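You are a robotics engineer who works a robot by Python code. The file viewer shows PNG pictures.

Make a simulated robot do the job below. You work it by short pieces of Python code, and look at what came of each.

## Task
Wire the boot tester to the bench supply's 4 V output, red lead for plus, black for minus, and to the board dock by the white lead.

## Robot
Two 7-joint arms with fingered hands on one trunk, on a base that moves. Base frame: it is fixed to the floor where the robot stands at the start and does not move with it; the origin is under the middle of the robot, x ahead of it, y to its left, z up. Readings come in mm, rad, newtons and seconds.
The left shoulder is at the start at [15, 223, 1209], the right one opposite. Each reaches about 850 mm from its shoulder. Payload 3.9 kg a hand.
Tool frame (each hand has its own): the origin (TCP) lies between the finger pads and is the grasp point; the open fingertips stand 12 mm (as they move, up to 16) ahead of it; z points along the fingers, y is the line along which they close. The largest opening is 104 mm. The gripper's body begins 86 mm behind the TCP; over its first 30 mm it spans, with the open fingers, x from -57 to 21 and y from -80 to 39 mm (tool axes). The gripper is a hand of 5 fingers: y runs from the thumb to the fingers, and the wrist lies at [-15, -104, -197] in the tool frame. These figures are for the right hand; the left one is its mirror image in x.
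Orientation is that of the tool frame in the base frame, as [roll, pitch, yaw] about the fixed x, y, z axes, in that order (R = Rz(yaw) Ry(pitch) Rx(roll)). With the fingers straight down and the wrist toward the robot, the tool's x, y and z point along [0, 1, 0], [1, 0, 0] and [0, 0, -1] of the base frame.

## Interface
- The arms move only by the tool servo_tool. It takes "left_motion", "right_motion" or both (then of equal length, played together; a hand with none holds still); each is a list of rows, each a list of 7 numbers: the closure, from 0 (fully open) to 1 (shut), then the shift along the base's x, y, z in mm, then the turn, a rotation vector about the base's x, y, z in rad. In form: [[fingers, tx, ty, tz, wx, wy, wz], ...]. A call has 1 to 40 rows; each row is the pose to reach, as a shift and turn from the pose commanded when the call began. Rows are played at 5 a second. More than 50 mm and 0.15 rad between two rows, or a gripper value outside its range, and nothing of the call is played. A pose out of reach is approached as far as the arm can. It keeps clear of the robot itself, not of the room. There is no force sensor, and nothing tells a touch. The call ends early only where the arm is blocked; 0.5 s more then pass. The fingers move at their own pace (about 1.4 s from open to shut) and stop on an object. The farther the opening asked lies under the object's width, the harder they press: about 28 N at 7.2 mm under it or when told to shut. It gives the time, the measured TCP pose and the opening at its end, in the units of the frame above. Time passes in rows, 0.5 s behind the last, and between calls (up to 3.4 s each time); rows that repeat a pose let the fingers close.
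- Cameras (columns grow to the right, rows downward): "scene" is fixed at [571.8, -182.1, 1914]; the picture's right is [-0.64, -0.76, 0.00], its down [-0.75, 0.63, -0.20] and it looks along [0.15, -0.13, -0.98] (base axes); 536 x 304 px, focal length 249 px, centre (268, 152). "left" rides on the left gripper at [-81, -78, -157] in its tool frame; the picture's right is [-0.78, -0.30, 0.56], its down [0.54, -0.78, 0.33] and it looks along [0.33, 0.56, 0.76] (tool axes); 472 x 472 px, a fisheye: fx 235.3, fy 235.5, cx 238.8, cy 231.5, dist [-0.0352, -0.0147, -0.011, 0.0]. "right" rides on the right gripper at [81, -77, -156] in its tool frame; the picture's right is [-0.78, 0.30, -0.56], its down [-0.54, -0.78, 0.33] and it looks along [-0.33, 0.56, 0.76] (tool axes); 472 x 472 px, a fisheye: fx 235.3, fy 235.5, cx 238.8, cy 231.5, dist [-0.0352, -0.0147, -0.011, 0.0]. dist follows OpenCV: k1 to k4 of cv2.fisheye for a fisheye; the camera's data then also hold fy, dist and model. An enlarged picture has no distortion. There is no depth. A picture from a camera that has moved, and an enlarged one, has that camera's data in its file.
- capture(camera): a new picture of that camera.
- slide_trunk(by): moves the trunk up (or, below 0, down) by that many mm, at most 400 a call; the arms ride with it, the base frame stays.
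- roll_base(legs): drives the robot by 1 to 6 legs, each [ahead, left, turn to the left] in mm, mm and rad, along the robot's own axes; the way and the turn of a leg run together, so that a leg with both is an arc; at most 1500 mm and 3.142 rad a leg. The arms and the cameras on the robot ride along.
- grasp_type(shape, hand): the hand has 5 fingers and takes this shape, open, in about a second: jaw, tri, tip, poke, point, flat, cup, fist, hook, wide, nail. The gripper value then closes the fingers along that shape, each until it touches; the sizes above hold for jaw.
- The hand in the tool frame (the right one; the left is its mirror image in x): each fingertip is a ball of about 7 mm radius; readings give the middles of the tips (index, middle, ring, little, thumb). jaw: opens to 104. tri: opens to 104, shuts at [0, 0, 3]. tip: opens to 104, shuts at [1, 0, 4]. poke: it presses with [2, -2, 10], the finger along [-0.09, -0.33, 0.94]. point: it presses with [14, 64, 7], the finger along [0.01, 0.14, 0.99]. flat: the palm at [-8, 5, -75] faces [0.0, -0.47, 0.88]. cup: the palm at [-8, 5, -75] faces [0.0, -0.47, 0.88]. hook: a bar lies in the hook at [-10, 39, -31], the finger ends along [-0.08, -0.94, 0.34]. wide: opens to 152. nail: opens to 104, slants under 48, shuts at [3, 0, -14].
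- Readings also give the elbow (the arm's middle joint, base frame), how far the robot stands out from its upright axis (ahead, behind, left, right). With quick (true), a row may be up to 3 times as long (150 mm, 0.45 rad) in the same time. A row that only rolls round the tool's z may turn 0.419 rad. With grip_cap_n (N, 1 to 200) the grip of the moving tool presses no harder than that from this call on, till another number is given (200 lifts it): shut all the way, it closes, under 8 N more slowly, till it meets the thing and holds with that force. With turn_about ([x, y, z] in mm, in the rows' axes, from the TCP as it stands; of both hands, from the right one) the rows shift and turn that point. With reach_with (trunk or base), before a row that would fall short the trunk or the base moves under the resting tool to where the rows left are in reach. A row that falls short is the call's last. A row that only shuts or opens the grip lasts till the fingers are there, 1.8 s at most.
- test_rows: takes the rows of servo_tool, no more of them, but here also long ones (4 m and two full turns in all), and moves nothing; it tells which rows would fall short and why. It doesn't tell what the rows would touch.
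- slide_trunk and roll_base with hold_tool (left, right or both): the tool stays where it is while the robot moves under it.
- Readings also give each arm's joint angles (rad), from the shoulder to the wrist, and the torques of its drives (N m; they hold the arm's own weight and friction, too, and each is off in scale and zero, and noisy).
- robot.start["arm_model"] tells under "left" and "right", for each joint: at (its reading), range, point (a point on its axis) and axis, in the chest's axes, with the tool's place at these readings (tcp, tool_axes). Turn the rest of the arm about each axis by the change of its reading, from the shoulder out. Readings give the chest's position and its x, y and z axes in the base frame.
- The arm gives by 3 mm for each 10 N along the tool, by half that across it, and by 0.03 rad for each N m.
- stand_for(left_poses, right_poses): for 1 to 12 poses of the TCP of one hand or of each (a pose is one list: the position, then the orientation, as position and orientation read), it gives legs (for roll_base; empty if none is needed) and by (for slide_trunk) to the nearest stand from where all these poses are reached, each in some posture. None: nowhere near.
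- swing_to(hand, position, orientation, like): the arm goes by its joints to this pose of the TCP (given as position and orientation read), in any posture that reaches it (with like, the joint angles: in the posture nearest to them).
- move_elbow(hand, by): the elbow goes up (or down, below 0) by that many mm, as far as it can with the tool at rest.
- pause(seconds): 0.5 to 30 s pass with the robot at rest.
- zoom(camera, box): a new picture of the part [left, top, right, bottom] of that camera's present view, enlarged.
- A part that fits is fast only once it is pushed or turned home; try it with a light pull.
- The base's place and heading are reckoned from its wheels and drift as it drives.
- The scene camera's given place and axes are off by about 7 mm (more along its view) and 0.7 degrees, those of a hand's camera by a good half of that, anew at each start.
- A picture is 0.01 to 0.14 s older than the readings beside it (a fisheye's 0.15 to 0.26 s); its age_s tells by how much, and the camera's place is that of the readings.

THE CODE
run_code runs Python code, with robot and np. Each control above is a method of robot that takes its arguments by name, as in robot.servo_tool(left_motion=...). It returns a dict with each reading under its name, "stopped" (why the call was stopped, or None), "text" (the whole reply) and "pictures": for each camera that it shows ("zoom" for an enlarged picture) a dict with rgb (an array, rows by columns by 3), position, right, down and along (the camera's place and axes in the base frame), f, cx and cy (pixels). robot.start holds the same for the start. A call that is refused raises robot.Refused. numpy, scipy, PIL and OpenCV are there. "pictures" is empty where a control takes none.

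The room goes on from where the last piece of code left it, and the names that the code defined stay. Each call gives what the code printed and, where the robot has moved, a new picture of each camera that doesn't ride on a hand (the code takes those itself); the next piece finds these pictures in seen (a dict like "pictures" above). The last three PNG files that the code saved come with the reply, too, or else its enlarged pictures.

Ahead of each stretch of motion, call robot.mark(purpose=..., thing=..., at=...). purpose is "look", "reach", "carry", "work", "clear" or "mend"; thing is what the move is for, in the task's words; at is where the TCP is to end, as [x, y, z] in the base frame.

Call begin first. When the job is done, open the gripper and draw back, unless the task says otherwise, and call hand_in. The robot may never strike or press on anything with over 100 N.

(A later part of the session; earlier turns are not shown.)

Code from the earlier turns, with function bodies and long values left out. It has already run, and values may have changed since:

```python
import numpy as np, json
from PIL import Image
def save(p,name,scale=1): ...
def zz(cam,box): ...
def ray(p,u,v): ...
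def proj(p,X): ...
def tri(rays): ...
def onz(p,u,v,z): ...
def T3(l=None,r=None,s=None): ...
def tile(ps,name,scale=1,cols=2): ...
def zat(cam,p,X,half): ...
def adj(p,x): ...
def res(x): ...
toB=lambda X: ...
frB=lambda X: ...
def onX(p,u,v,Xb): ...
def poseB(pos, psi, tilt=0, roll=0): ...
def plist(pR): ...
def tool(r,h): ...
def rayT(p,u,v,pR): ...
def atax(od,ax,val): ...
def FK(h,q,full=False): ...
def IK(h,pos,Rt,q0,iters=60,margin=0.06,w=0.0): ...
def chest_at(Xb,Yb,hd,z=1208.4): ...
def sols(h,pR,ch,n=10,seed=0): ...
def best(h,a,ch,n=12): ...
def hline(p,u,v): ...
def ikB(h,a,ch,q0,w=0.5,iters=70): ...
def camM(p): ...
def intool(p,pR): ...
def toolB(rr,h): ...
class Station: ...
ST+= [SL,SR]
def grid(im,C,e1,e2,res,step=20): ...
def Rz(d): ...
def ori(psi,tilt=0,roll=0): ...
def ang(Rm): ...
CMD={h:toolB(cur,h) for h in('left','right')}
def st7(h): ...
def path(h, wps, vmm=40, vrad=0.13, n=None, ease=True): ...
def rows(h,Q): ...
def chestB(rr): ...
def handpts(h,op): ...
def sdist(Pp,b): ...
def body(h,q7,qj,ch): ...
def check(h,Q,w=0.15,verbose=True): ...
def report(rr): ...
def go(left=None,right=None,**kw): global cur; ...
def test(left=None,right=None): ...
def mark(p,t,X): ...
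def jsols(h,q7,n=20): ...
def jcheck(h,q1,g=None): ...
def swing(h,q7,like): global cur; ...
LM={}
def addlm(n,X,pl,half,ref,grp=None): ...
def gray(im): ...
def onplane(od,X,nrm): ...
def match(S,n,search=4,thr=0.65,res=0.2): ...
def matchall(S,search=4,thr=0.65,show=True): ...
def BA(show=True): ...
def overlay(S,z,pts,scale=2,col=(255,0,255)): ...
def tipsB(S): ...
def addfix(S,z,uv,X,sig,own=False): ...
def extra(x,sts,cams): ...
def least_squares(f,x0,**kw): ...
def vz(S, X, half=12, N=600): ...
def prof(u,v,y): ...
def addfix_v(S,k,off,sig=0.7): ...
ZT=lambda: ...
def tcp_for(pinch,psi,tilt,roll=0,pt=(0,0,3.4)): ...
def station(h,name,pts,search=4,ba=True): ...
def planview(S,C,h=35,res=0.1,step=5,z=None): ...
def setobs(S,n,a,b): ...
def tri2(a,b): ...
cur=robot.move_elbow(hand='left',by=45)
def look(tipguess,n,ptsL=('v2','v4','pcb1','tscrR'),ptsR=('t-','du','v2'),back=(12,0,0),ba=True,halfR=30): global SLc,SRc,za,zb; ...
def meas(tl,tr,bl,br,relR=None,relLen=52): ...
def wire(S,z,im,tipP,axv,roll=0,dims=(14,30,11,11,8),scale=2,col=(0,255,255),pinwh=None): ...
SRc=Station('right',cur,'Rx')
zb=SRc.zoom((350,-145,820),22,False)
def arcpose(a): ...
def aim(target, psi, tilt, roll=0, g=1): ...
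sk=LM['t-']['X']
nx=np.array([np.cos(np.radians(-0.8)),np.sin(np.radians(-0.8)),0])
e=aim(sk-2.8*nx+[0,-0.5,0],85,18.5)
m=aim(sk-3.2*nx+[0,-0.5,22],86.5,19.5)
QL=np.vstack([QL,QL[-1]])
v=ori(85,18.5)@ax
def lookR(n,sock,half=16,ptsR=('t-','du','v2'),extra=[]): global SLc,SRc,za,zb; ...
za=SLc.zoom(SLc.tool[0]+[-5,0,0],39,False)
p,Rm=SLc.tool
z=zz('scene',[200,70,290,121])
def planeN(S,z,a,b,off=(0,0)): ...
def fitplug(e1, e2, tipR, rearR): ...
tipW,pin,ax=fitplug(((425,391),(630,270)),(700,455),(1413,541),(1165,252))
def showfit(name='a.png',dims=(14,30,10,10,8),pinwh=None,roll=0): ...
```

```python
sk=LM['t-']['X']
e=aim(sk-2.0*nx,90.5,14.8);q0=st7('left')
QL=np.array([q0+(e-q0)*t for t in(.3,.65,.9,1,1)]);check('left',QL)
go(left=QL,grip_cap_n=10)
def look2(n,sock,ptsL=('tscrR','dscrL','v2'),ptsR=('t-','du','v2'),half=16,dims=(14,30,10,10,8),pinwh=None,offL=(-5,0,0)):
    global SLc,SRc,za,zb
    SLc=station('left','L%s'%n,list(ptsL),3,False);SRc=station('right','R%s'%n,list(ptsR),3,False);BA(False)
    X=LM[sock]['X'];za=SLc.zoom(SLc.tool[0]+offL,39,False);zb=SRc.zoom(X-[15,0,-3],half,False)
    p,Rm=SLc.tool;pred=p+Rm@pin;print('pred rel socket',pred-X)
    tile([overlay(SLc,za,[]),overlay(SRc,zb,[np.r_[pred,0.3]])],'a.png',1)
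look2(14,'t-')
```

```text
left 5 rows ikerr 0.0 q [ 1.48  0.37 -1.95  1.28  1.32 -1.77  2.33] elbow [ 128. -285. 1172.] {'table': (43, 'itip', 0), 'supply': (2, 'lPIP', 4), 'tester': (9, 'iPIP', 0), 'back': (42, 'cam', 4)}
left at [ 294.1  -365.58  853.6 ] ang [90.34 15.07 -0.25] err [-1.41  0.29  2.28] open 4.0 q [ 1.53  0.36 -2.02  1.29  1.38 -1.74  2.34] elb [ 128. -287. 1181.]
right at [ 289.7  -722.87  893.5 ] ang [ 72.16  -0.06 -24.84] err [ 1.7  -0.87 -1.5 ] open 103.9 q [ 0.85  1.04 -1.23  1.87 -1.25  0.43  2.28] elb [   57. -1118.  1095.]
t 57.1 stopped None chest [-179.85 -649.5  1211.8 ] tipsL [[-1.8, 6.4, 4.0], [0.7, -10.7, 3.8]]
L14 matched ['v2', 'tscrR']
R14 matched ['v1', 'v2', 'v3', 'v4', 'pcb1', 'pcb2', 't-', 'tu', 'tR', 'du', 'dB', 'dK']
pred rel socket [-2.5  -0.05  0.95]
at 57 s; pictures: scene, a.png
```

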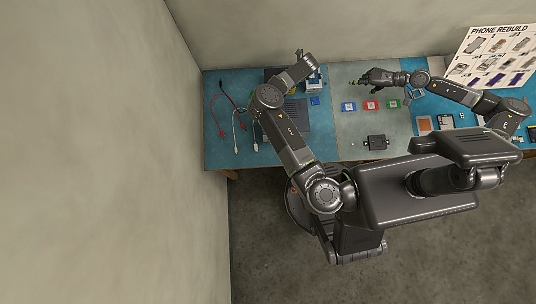

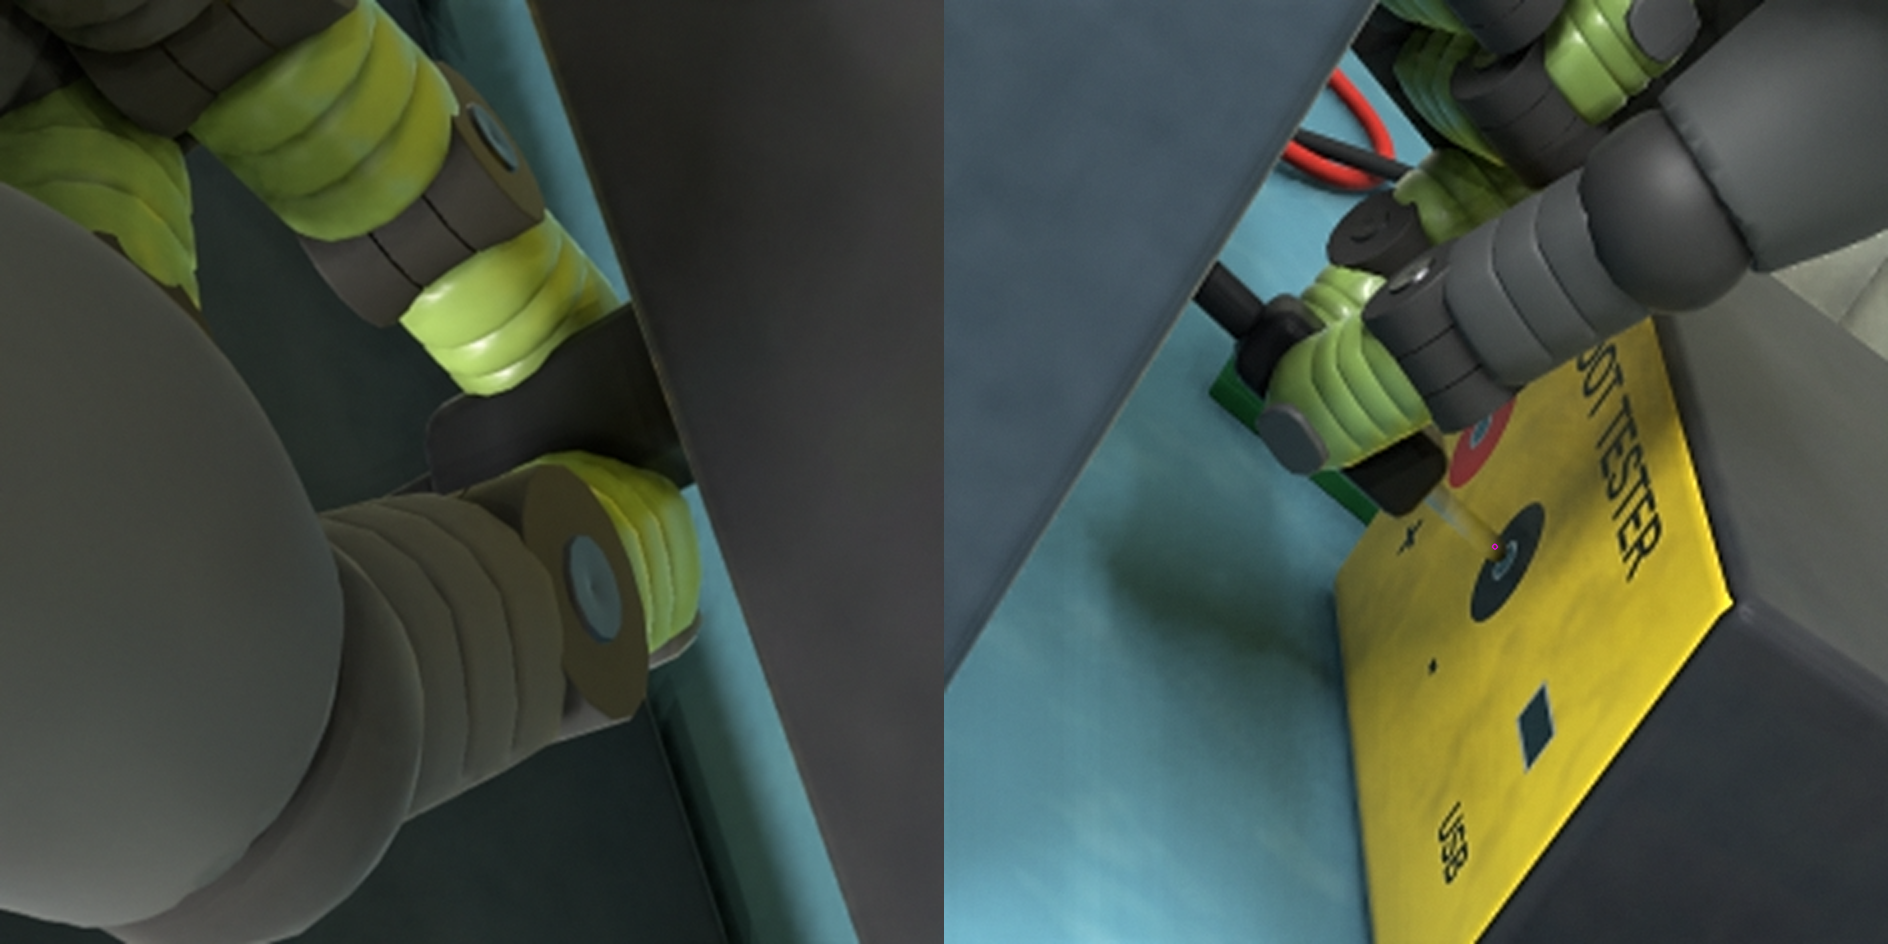

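```python
def closeup(sock,name='b.png',half=13):
    X=LM[sock]['X'];t,_=SRc.pose();v=(X-t)/np.linalg.norm(X-t);e1=np.cross(v,[0,0,1]);e1/=np.linalg.norm(e1);e2=np.cross(v,e1)
    im=SRc.rect(X-4*e1,e1,e2,half+6,half,0.035,zb)
    im=np.clip(255*(im/255.)**0.7,0,255).astype(np.uint8);Image.fromarray(im).save(name)
    return lambda u,v_:SRc.px(zb,X-4*e1+(u-(im.shape[1]-1)/2)*0.035*e1+(v_-(im.shape[0]-1)/2)*0.035*e2)*2+[944,0]
tipW,pin,ax=fitplug(((452,400),(632,303)),(690,487),(1500,552),(1205,277))
print(tipW-LM['t-']['X'],pin,ax);showfit();cu=closeup('t-')
```

```text
tip [ 325.13 -370.32  843.12] yaw -6.0 pitch -9.0
[-2.25 -2.16  1.44] [-32.65  -4.98   2.04] [-0.99 -0.11 -0.11]
at 57 s; pictures: a.png, b.png
```

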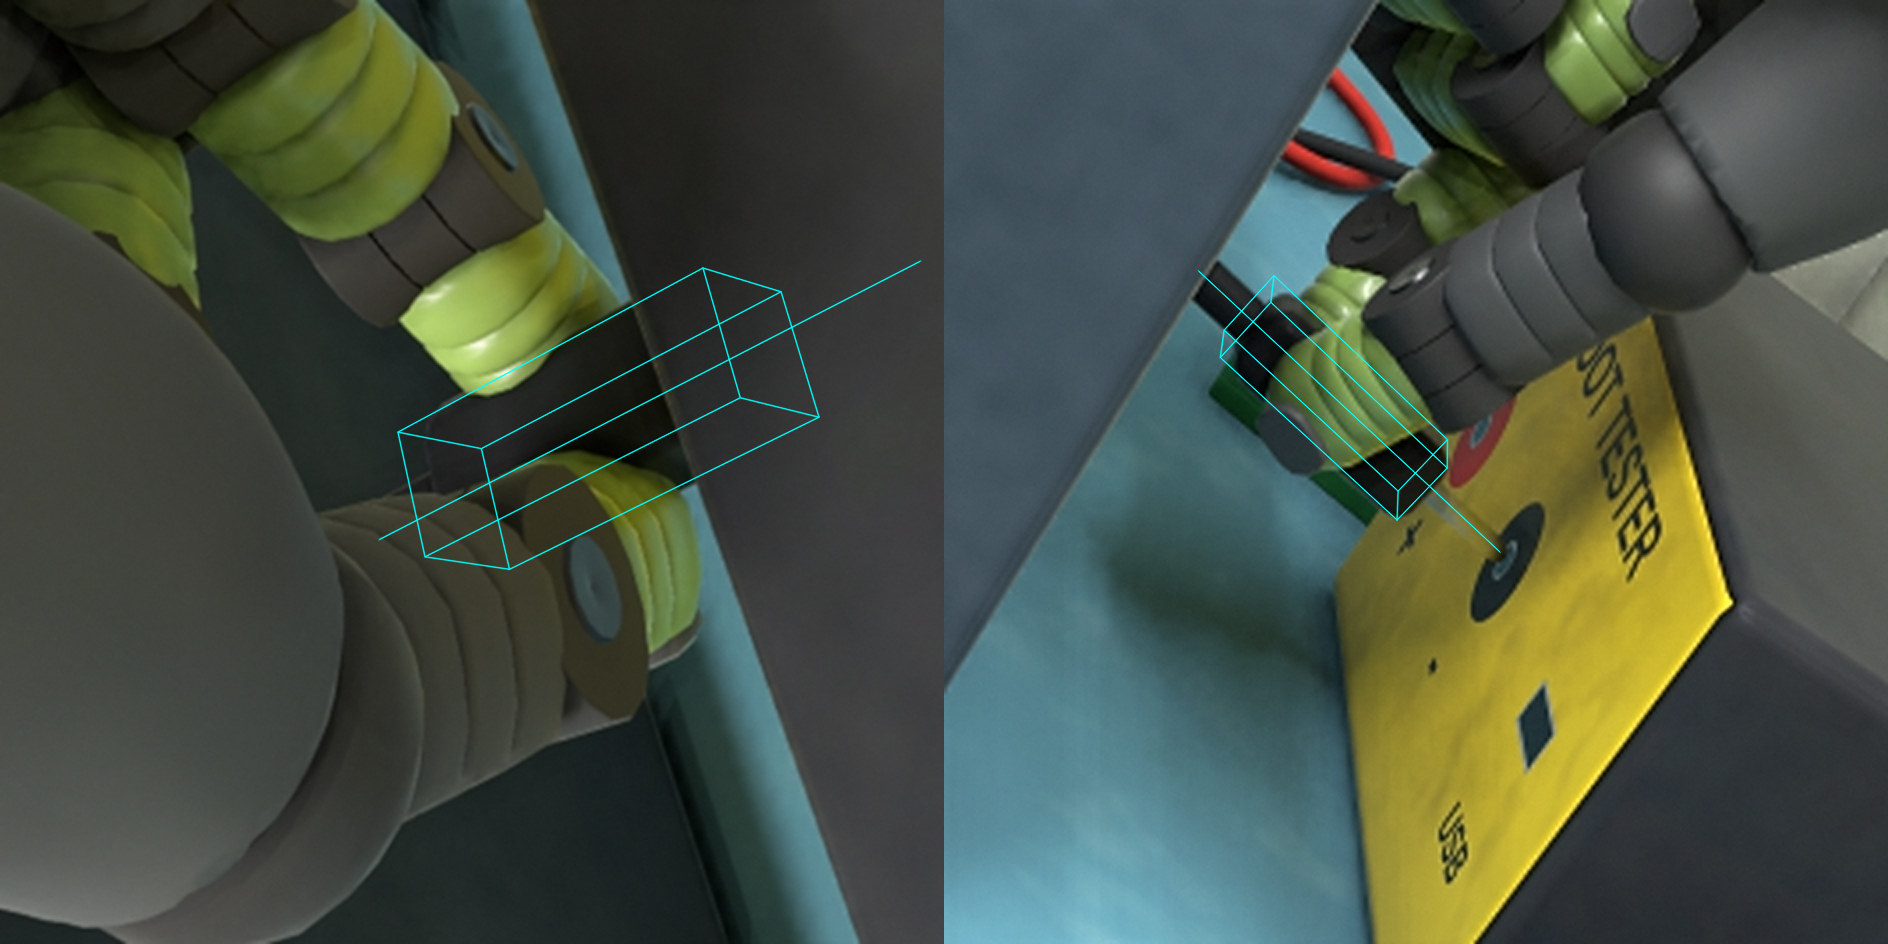

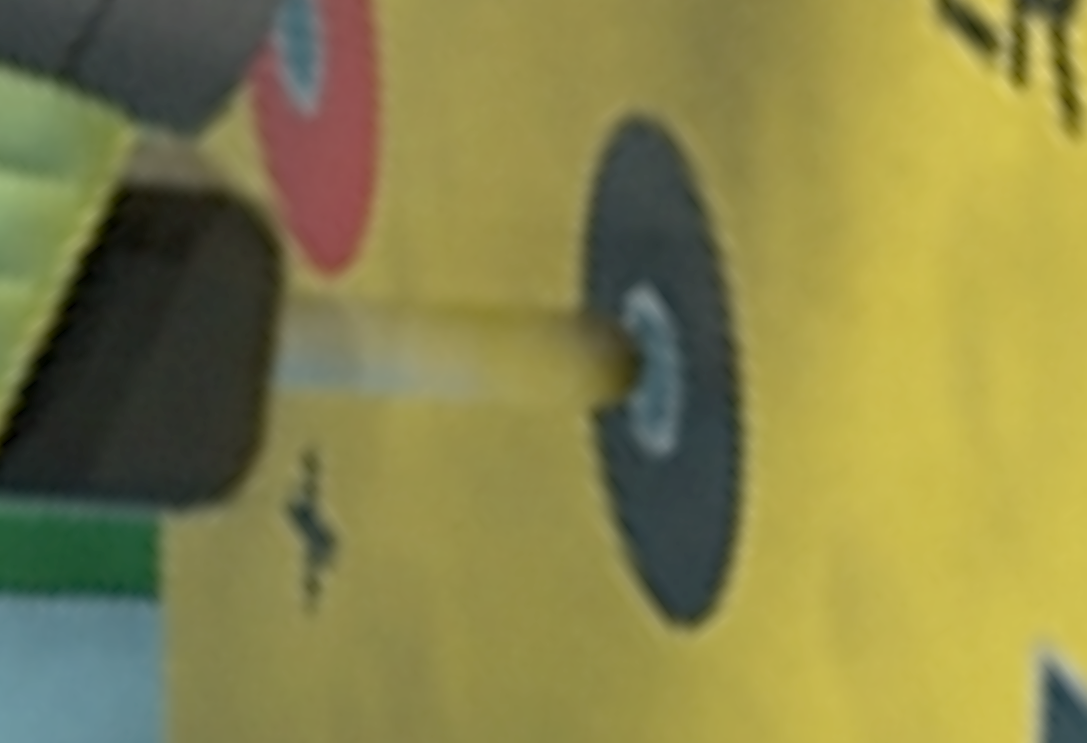

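```python
sk=LM['t-']['X']
e1=aim(sk-1.0*nx+[0,-0.3,0],92.5,14);e2=aim(sk+1.5*nx+[0,-0.3,0],93,13);e3=aim(sk+4*nx+[0,-0.3,0],93,11)
QL=np.array([e1,e1,e2,e3,e3]);check('left',QL)
mark('work','black lead',e3+[10,0,0,0,0,0,0])
go(left=QL)
look2(15,'t-');cu=closeup('t-')
```

```text
left 5 rows ikerr 0.0 q [ 1.47  0.38 -1.93  1.29  1.29 -1.76  2.41] elbow [ 125. -281. 1167.] {'table': (40, 'itip', 4), 'supply': (1, 'lPIP', 1), 'tester': (9, 'iPIP', 4), 'back': (40, 'cam', 2)}
left at [ 299.84 -365.95  849.9 ] ang [92.85 11.    0.2 ] err [-1.13 -0.5   2.1 ] open 2.9 q [ 1.52  0.38 -2.01  1.31  1.35 -1.71  2.42] elb [ 126. -281. 1180.]
right at [ 289.72 -722.73  893.5 ] ang [ 72.16  -0.06 -24.79] err [ 1.72 -0.73 -1.5 ] open 103.9 q [ 0.85  1.04 -1.23  1.87 -1.25  0.44  2.28] elb [   56. -1119.  1096.]
t 58.5 stopped None chest [-180.47 -649.33 1211.8 ] tipsL [[-1.1, 6.5, 4.0], [0.7, -10.7, 3.8]]
L15 matched ['v2', 'tscrR']
R15 matched ['v1', 'v2', 'v3', 'v4', 'pcb1', 'pcb2', 't-', 'tu', 'tR', 'du', 'dB', 'dK']
pred rel socket [ 4.28 -1.21 -0.02]
at 59 s; pictures: scene, a.png, b.png
```

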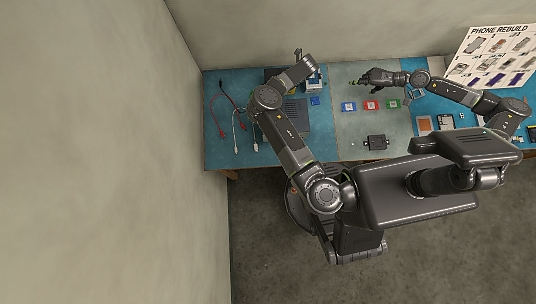

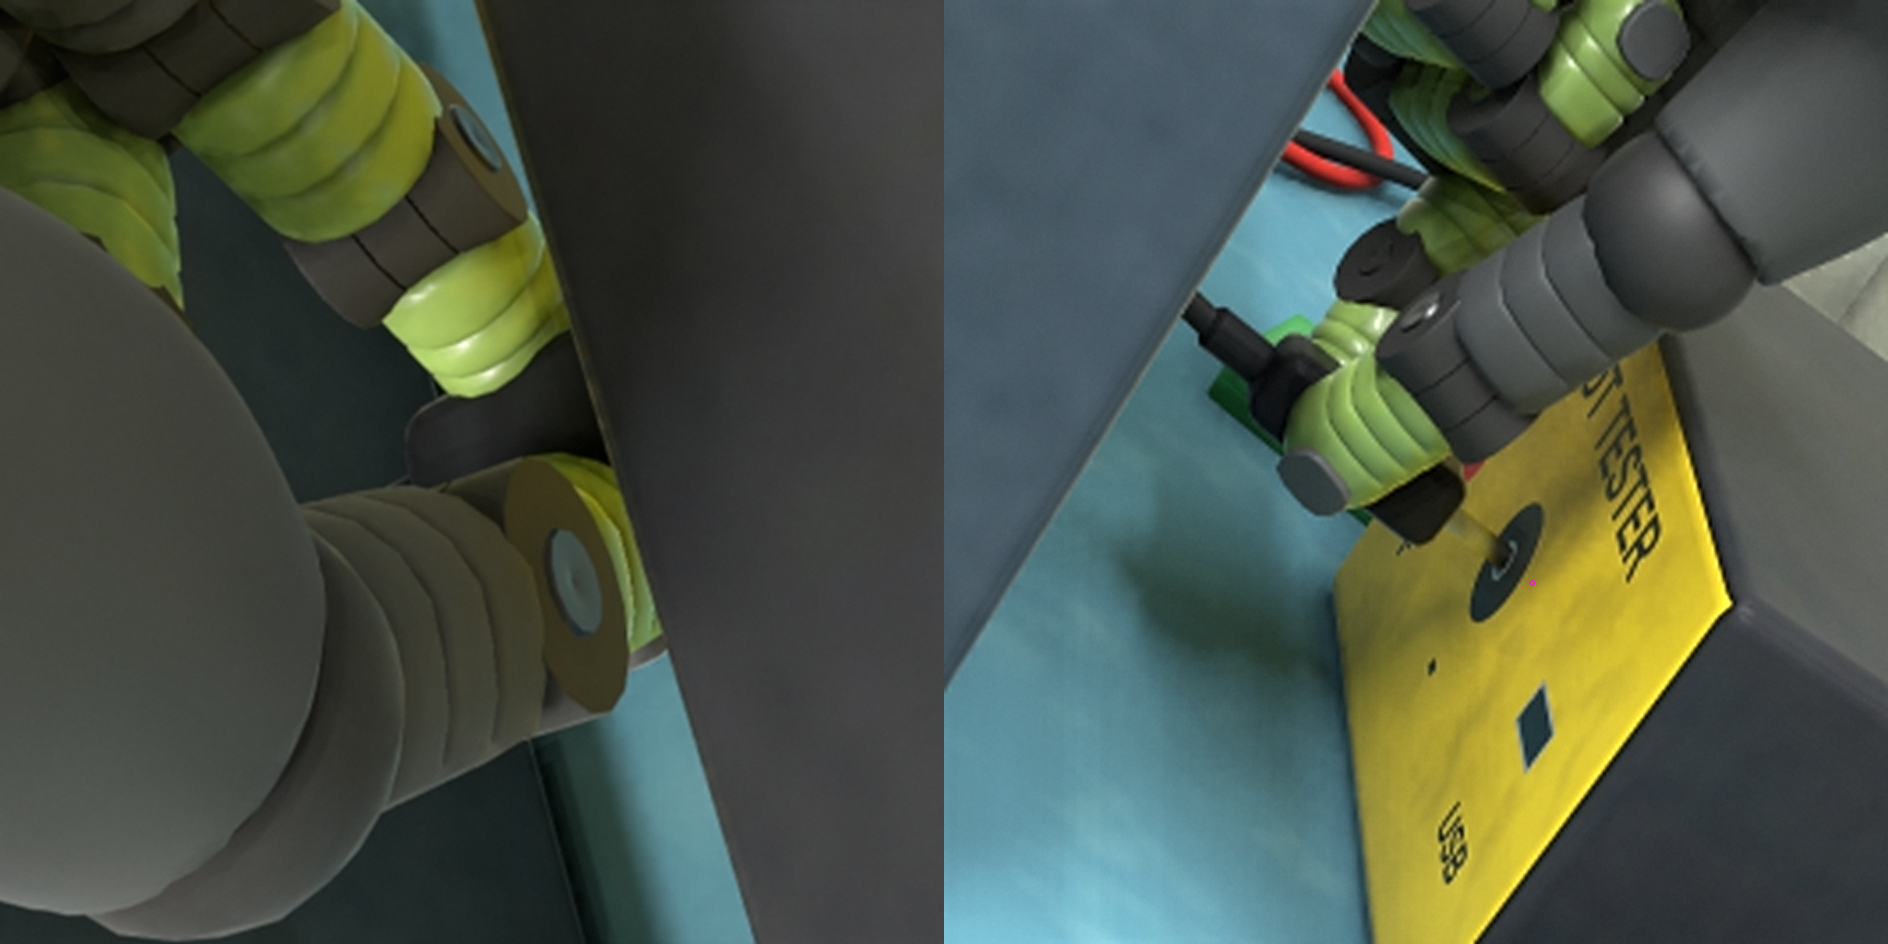

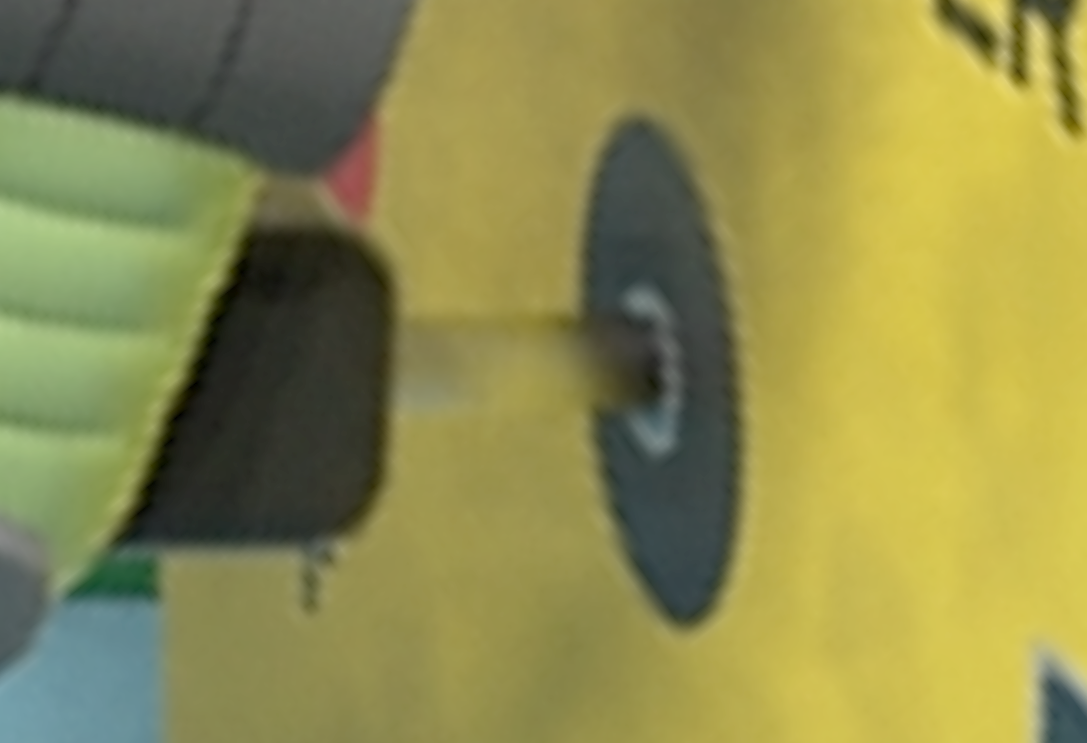

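```python
def aimp(depth,psi,tilt,back=20,dy=0,dz=0):
    # pose that puts the plug's gripped point on the socket axis
    p,Rm=CMD['left'];bias=tipW0-(p0c+R0c@pin);g=pin-ax*back
    return np.r_[sk+(depth-back)*nx+[0,dy,dz]-BIAS-ori(psi,tilt)@g,psi,tilt,0,1]
BIAS=np.array([-1.1,0.0,1.9])
def aimp(depth,psi,tilt,back=30,dy=0,dz=0):
    g=pin-ax*back
    return np.r_[sk+(depth-back)*nx+[0,dy,dz]-BIAS-ori(psi,tilt)@g,psi,tilt,0,1]
print(st7('left'),aimp(4,93,11),aimp(14,92.5,5))
QL=np.array([aimp(6,93,9,dz=1.5),aimp(8.5,93,7.5,dz=0.7),aimp(11,92.5,6),aimp(13.5,92.5,5),aimp(15.5,92.5,5),aimp(15.5,92.5,5)]);check('left',QL)
go(left=QL,grip_cap_n=12)
look2(16,'t-');cu=closeup('t-')
```

```text
[ 300.97 -365.45  847.8    93.     11.     -0.      1.  ] [ 300.44 -366.2   845.46   93.     11.      0.      1.  ] [ 309.87 -366.35  845.23   92.5     5.      0.      1.  ]
left 6 rows ikerr 0.0 q [ 1.42  0.41 -1.86  1.35  1.16 -1.76  2.47] elbow [ 118. -273. 1156.] {'table': (37, 'itip', 2), 'supply': (2, 'lPIP', 0), 'tester': (1, 'iPIP', 4), 'back': (46, 'cam', 0)}
left at [ 306.31 -366.64  845.2 ] ang [92.59  5.1   0.03] err [-5.06 -0.27 -0.03] open 2.7 q [ 1.52  0.39 -2.02  1.37  1.28 -1.67  2.51] elb [ 124. -279. 1182.]
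right at [ 288.9  -722.46  894.1 ] ang [ 72.15  -0.19 -24.84] err [ 0.9  -0.46 -0.9 ] open 103.9 q [ 0.85  1.04 -1.23  1.87 -1.25  0.44  2.28] elb [   56. -1119.  1096.]
t 60.1 stopped None chest [-181.47 -649.32 1212.3 ] tipsL [[-3.1, 6.2, 4.3], [0.9, -10.2, 3.8]]
L16 matched ['tscrR']
R16 matched ['pcb1', 'pcb2', 't-', 'tu', 'tR', 'du', 'dB', 'dK']
pred rel socket [11.36 -1.94 -1.48]
at 60 s; pictures: scene, a.png, b.png
```

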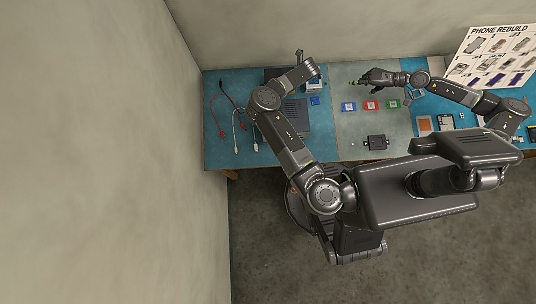

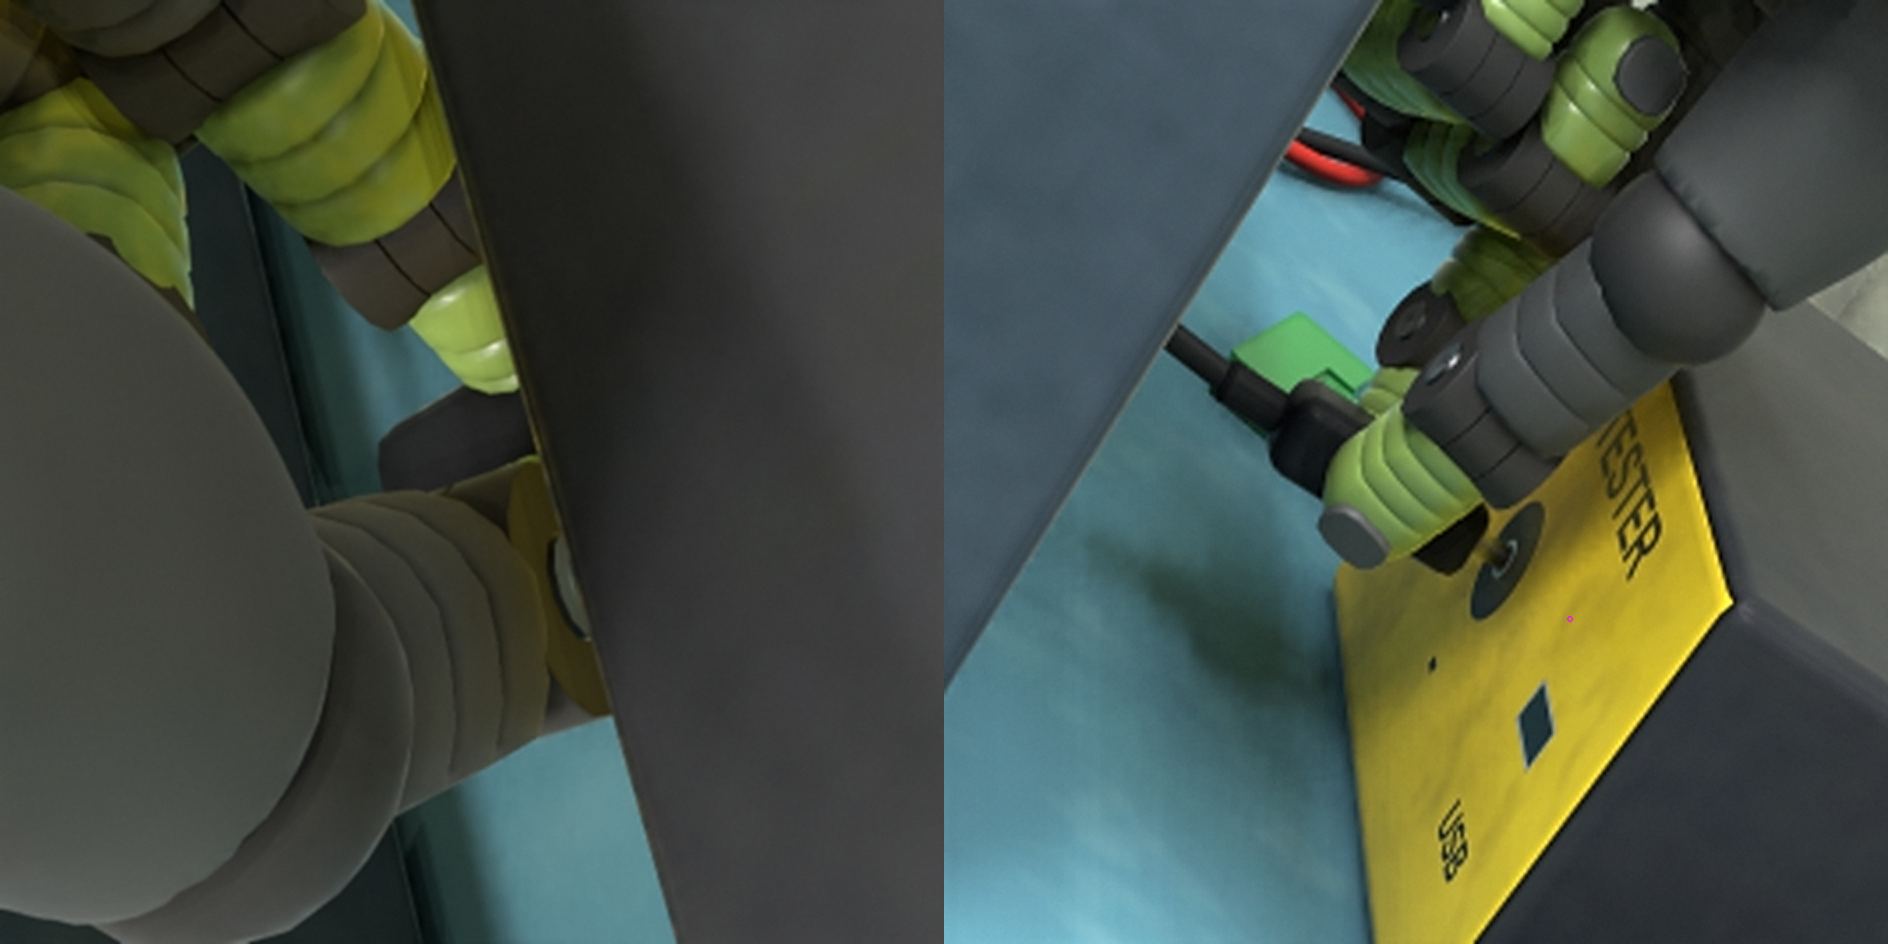

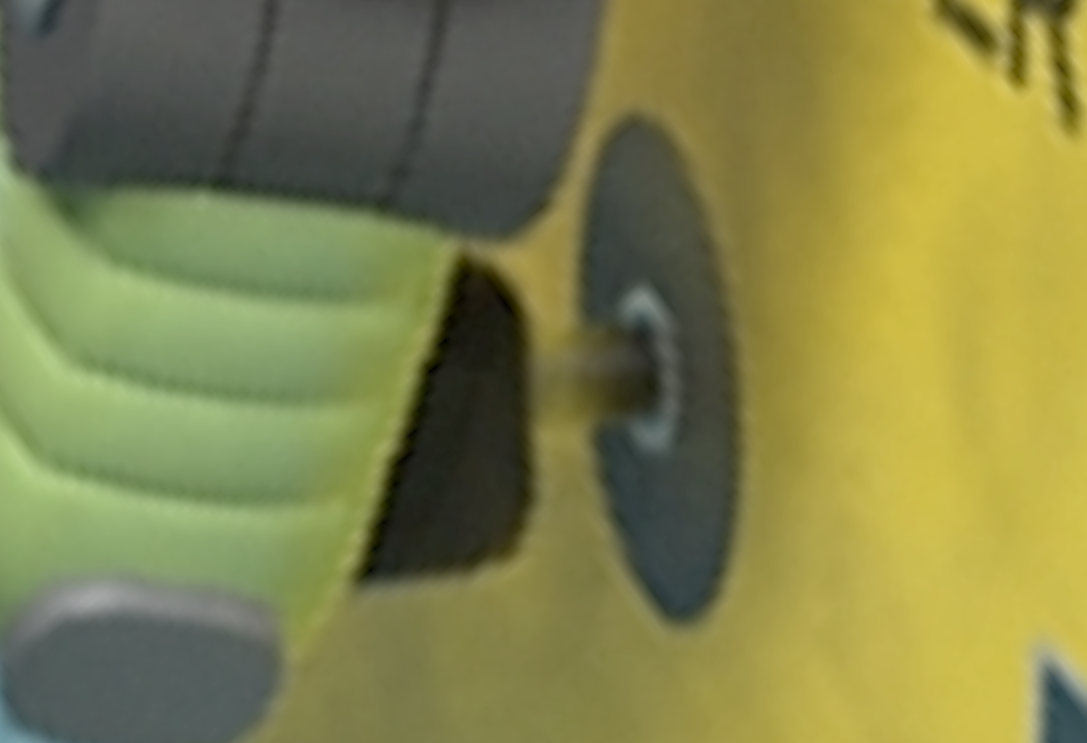

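```python
print(cur['left_joint torques'],cur['left_fingertips'])
ch=chestB(cur);qj=np.array(cur['left_joint angles']);p_,R_,pts,axs=FK('left',qj,True)
Jv=(np.cross(axs,p_-pts)@ch[1].T)/1000
print('torque per N at TCP (rows joints; cols X,Y,Z)\n',Jv)
z1=SRc.zoom((300,-365,885),39,False);z2=SLc.zoom((320,-350,880),60,False)
tile([z1,z2],'a.png',2)
z=zz('scene',[200,50,330,124]);save(z,'b.png',2)
```

```text
[24.61, 1.17, 6.01, -3.08, -1.97, 0.0, 0.18] [[-3.1, 6.2, 4.3], [7.9, -2.0, -58.1], [25.3, -3.9, -64.5], [36.7, -6.0, -70.2], [0.9, -10.2, 3.8]]
torque per N at TCP (rows joints; cols X,Y,Z)
 [[ 0.36  0.04  0.48]
 [-0.06  0.5  -0.  ]
 [ 0.18 -0.29  0.18]
 [-0.2  -0.25 -0.04]
 [-0.18 -0.12 -0.06]
 [ 0.13 -0.16 -0.09]
 [ 0.04  0.01  0.01]]
at 60 s; pictures: a.png, b.png
```

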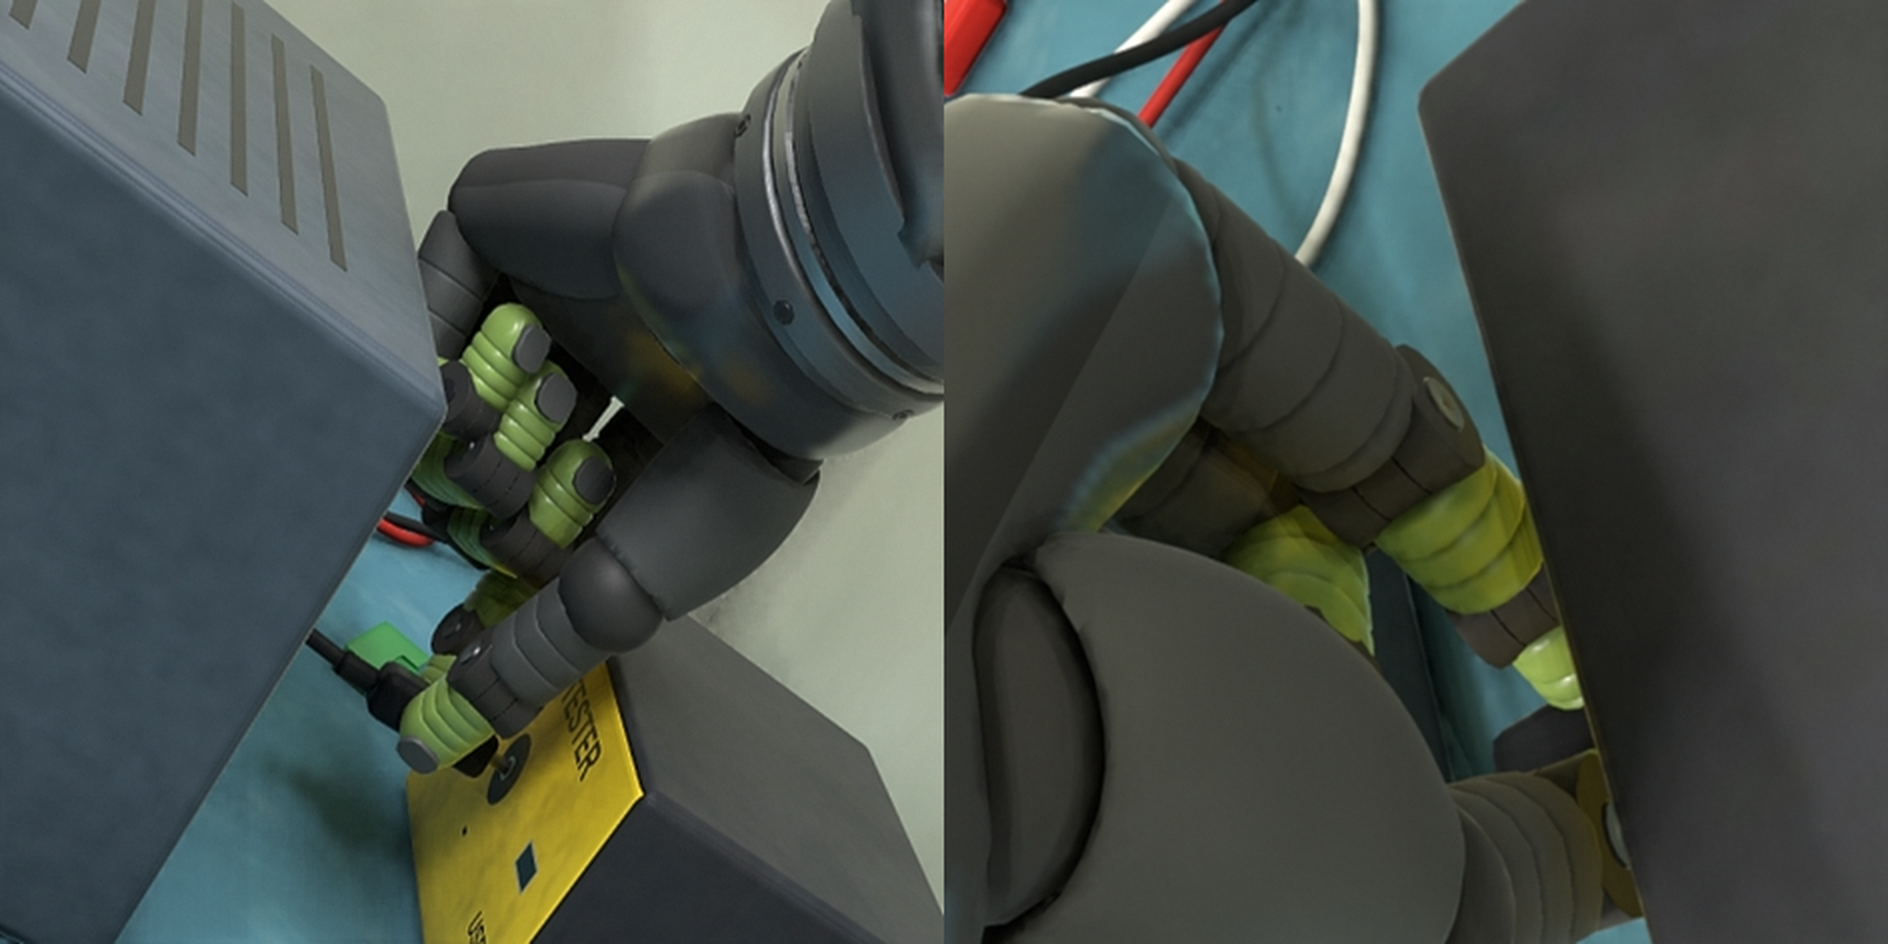

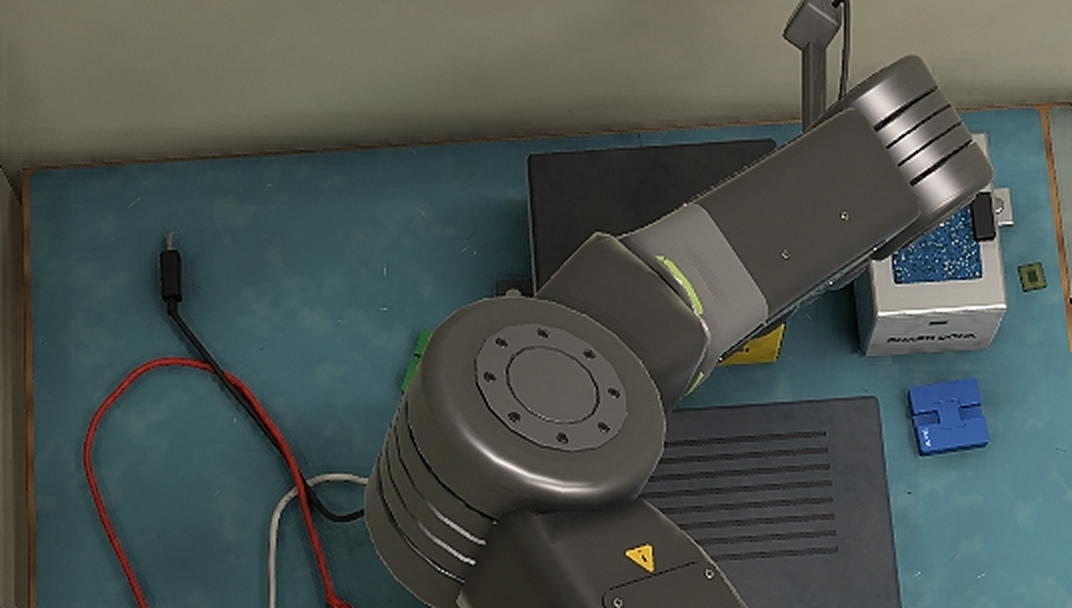

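```python
LOG=[]
_go=go
def go(left=None,right=None,**kw):
    rr=_go(left,right,**kw);LOG.append(rr);print('tau',rr['left_joint torques']);return rr
q0=st7('left')
QL=np.array([q0+[-1.5,-1,0.5,0,0,0,0],q0+[-1.5,-1,0.5,0,0,0,0],q0+[1,-1,0.5,0,-0.5,0,0],q0+[3.5,-1,0.5,0,-1,0,0],q0+[5.5,-1,0.5,0,-1.5,0,0],q0+[5.5,-1,0.5,0,-1.5,0,0],q0+[5.5,-1,0.5,0,-1.5,0,0]])
go(left=QL,grip_cap_n=20)
look2(17,'t-');cu=closeup('t-')
```

```text
left at [ 310.26 -366.1   848.4 ] ang [92.45  3.9  -0.26] err [-6.61  1.28  2.67] open 1.0 q [ 1.52  0.39 -2.02  1.37  1.27 -1.66  2.52] elb [ 124. -277. 1184.]
right at [ 288.82 -722.52  894.2 ] ang [ 72.15  -0.19 -24.84] err [ 0.82 -0.52 -0.8 ] open 103.9 q [ 0.85  1.04 -1.23  1.87 -1.25  0.44  2.28] elb [   56. -1119.  1096.]
t 61.7 stopped None chest [-181.55 -649.38 1212.3 ] tipsL [[-1.7, 6.6, 4.0], [1.1, -10.2, 1.6]]
tau [26.1, 1.42, 6.53, -3.49, -2.51, -0.02, 0.27]
L17 matched ['tscrR']
R17 matched ['pcb1', 'pcb2', 'tu', 'tR', 'du', 'dB', 'dK']
pred rel socket [15.41 -1.46  2.35]
at 62 s; pictures: scene, a.png, b.png
```

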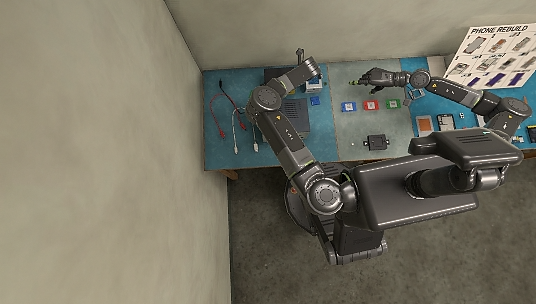

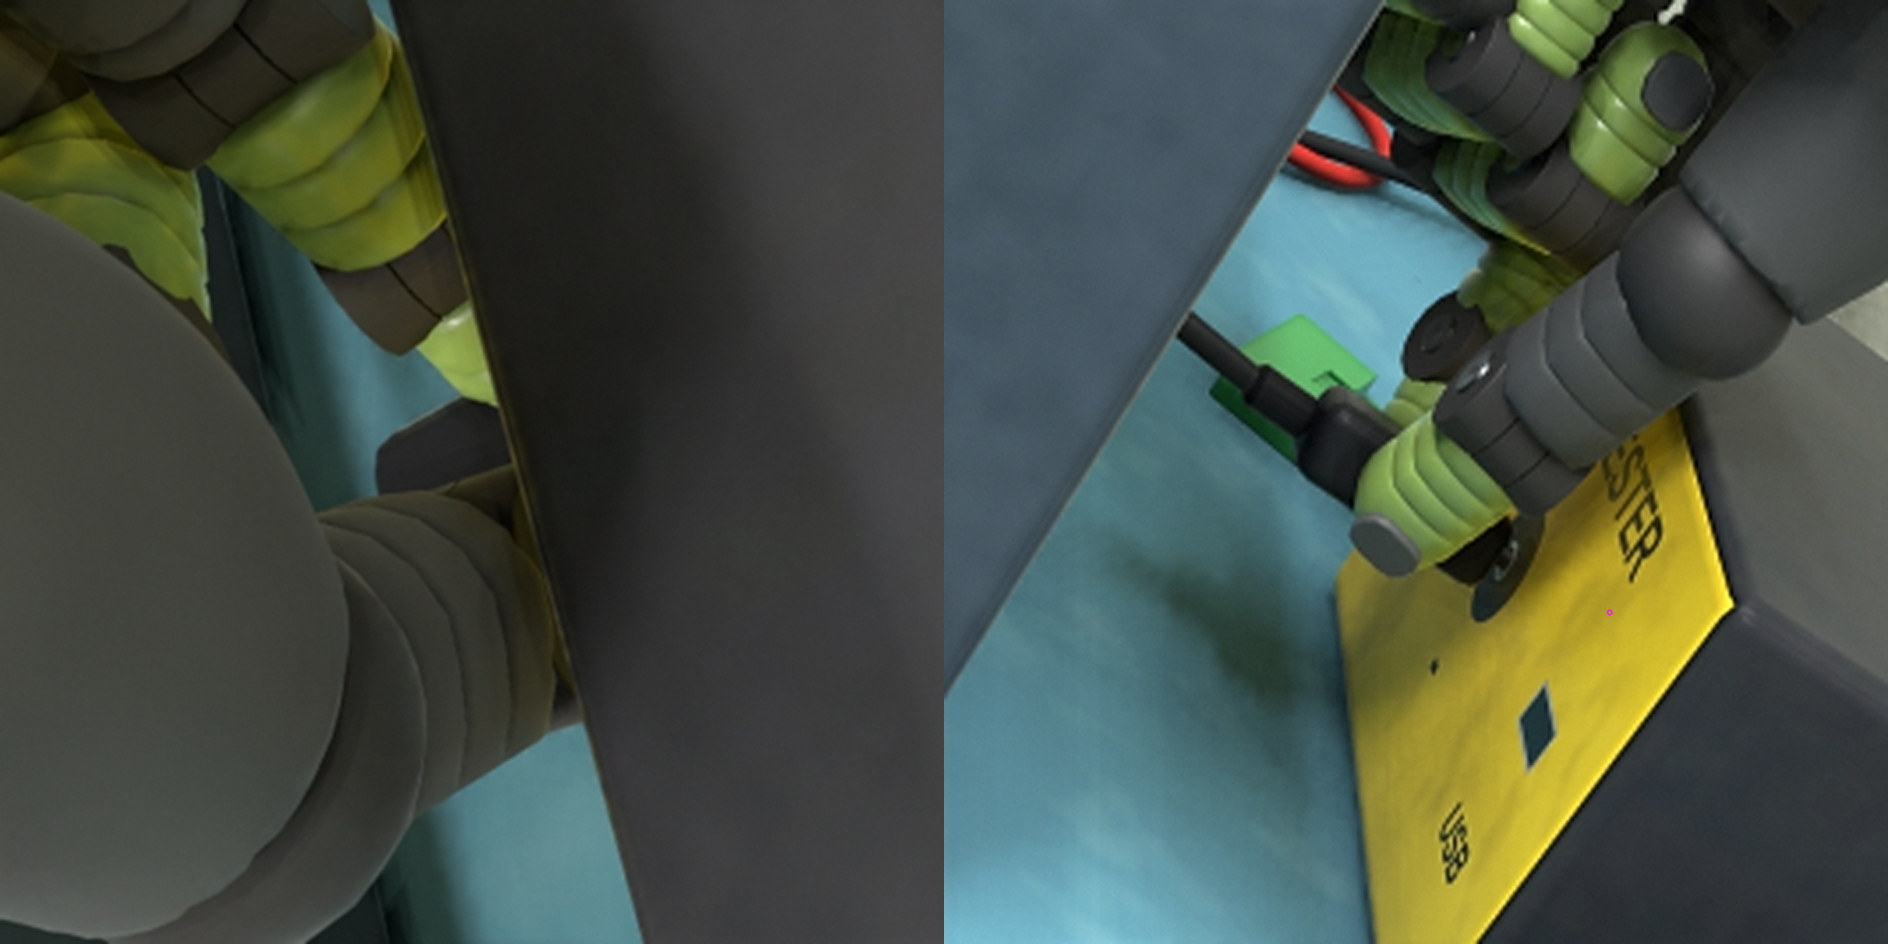

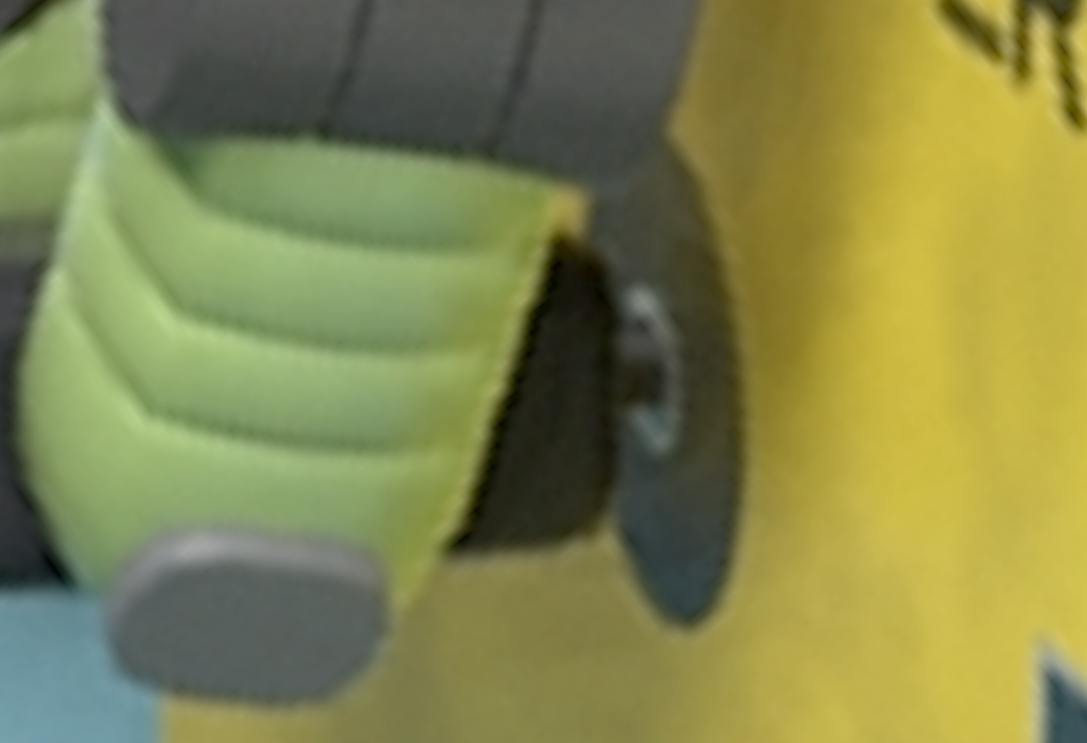

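```python
q0=st7('left')
QL=np.array([q0+[2,0,-0.5,0,-0.5,0,0],q0+[4,0,-0.8,0,-1,0,0],q0+[5,0,-0.8,0,-1,0,0],q0+[5,0,-0.8,0,-1,0,0],q0+[5,0,-0.8,0,-1,0,0]])
go(left=QL,grip_cap_n=24)
look2(18,'t-');cu=closeup('t-')
```

```text
left at [ 313.21 -366.9   846.3 ] ang [92.45  3.15 -0.32] err [-8.66  0.47  1.37] open 0.9 q [ 1.55  0.38 -2.05  1.37  1.29 -1.64  2.53] elb [ 126. -282. 1184.]
right at [ 286.67 -721.62  894.5 ] ang [ 72.27  -0.19 -24.84] err [-1.33  0.38 -0.5 ] open 103.9 q [ 0.86  1.05 -1.23  1.88 -1.26  0.44  2.29] elb [   56. -1123.  1092.]
t 62.7 stopped None chest [-182.85 -649.47 1206.1 ] tipsL [[-1.7, 6.6, 4.0], [1.1, -10.2, 1.6]]
tau [27.99, 0.87, 7.36, -4.27, -3.8, 0.75, 0.47]
L18 matched ['tscrR']
R18 matched ['pcb1', 'pcb2', 'tu', 'tR', 'du', 'dB', 'dK']
pred rel socket [18.43 -2.26  0.68]
at 63 s; pictures: scene, a.png, b.png
```

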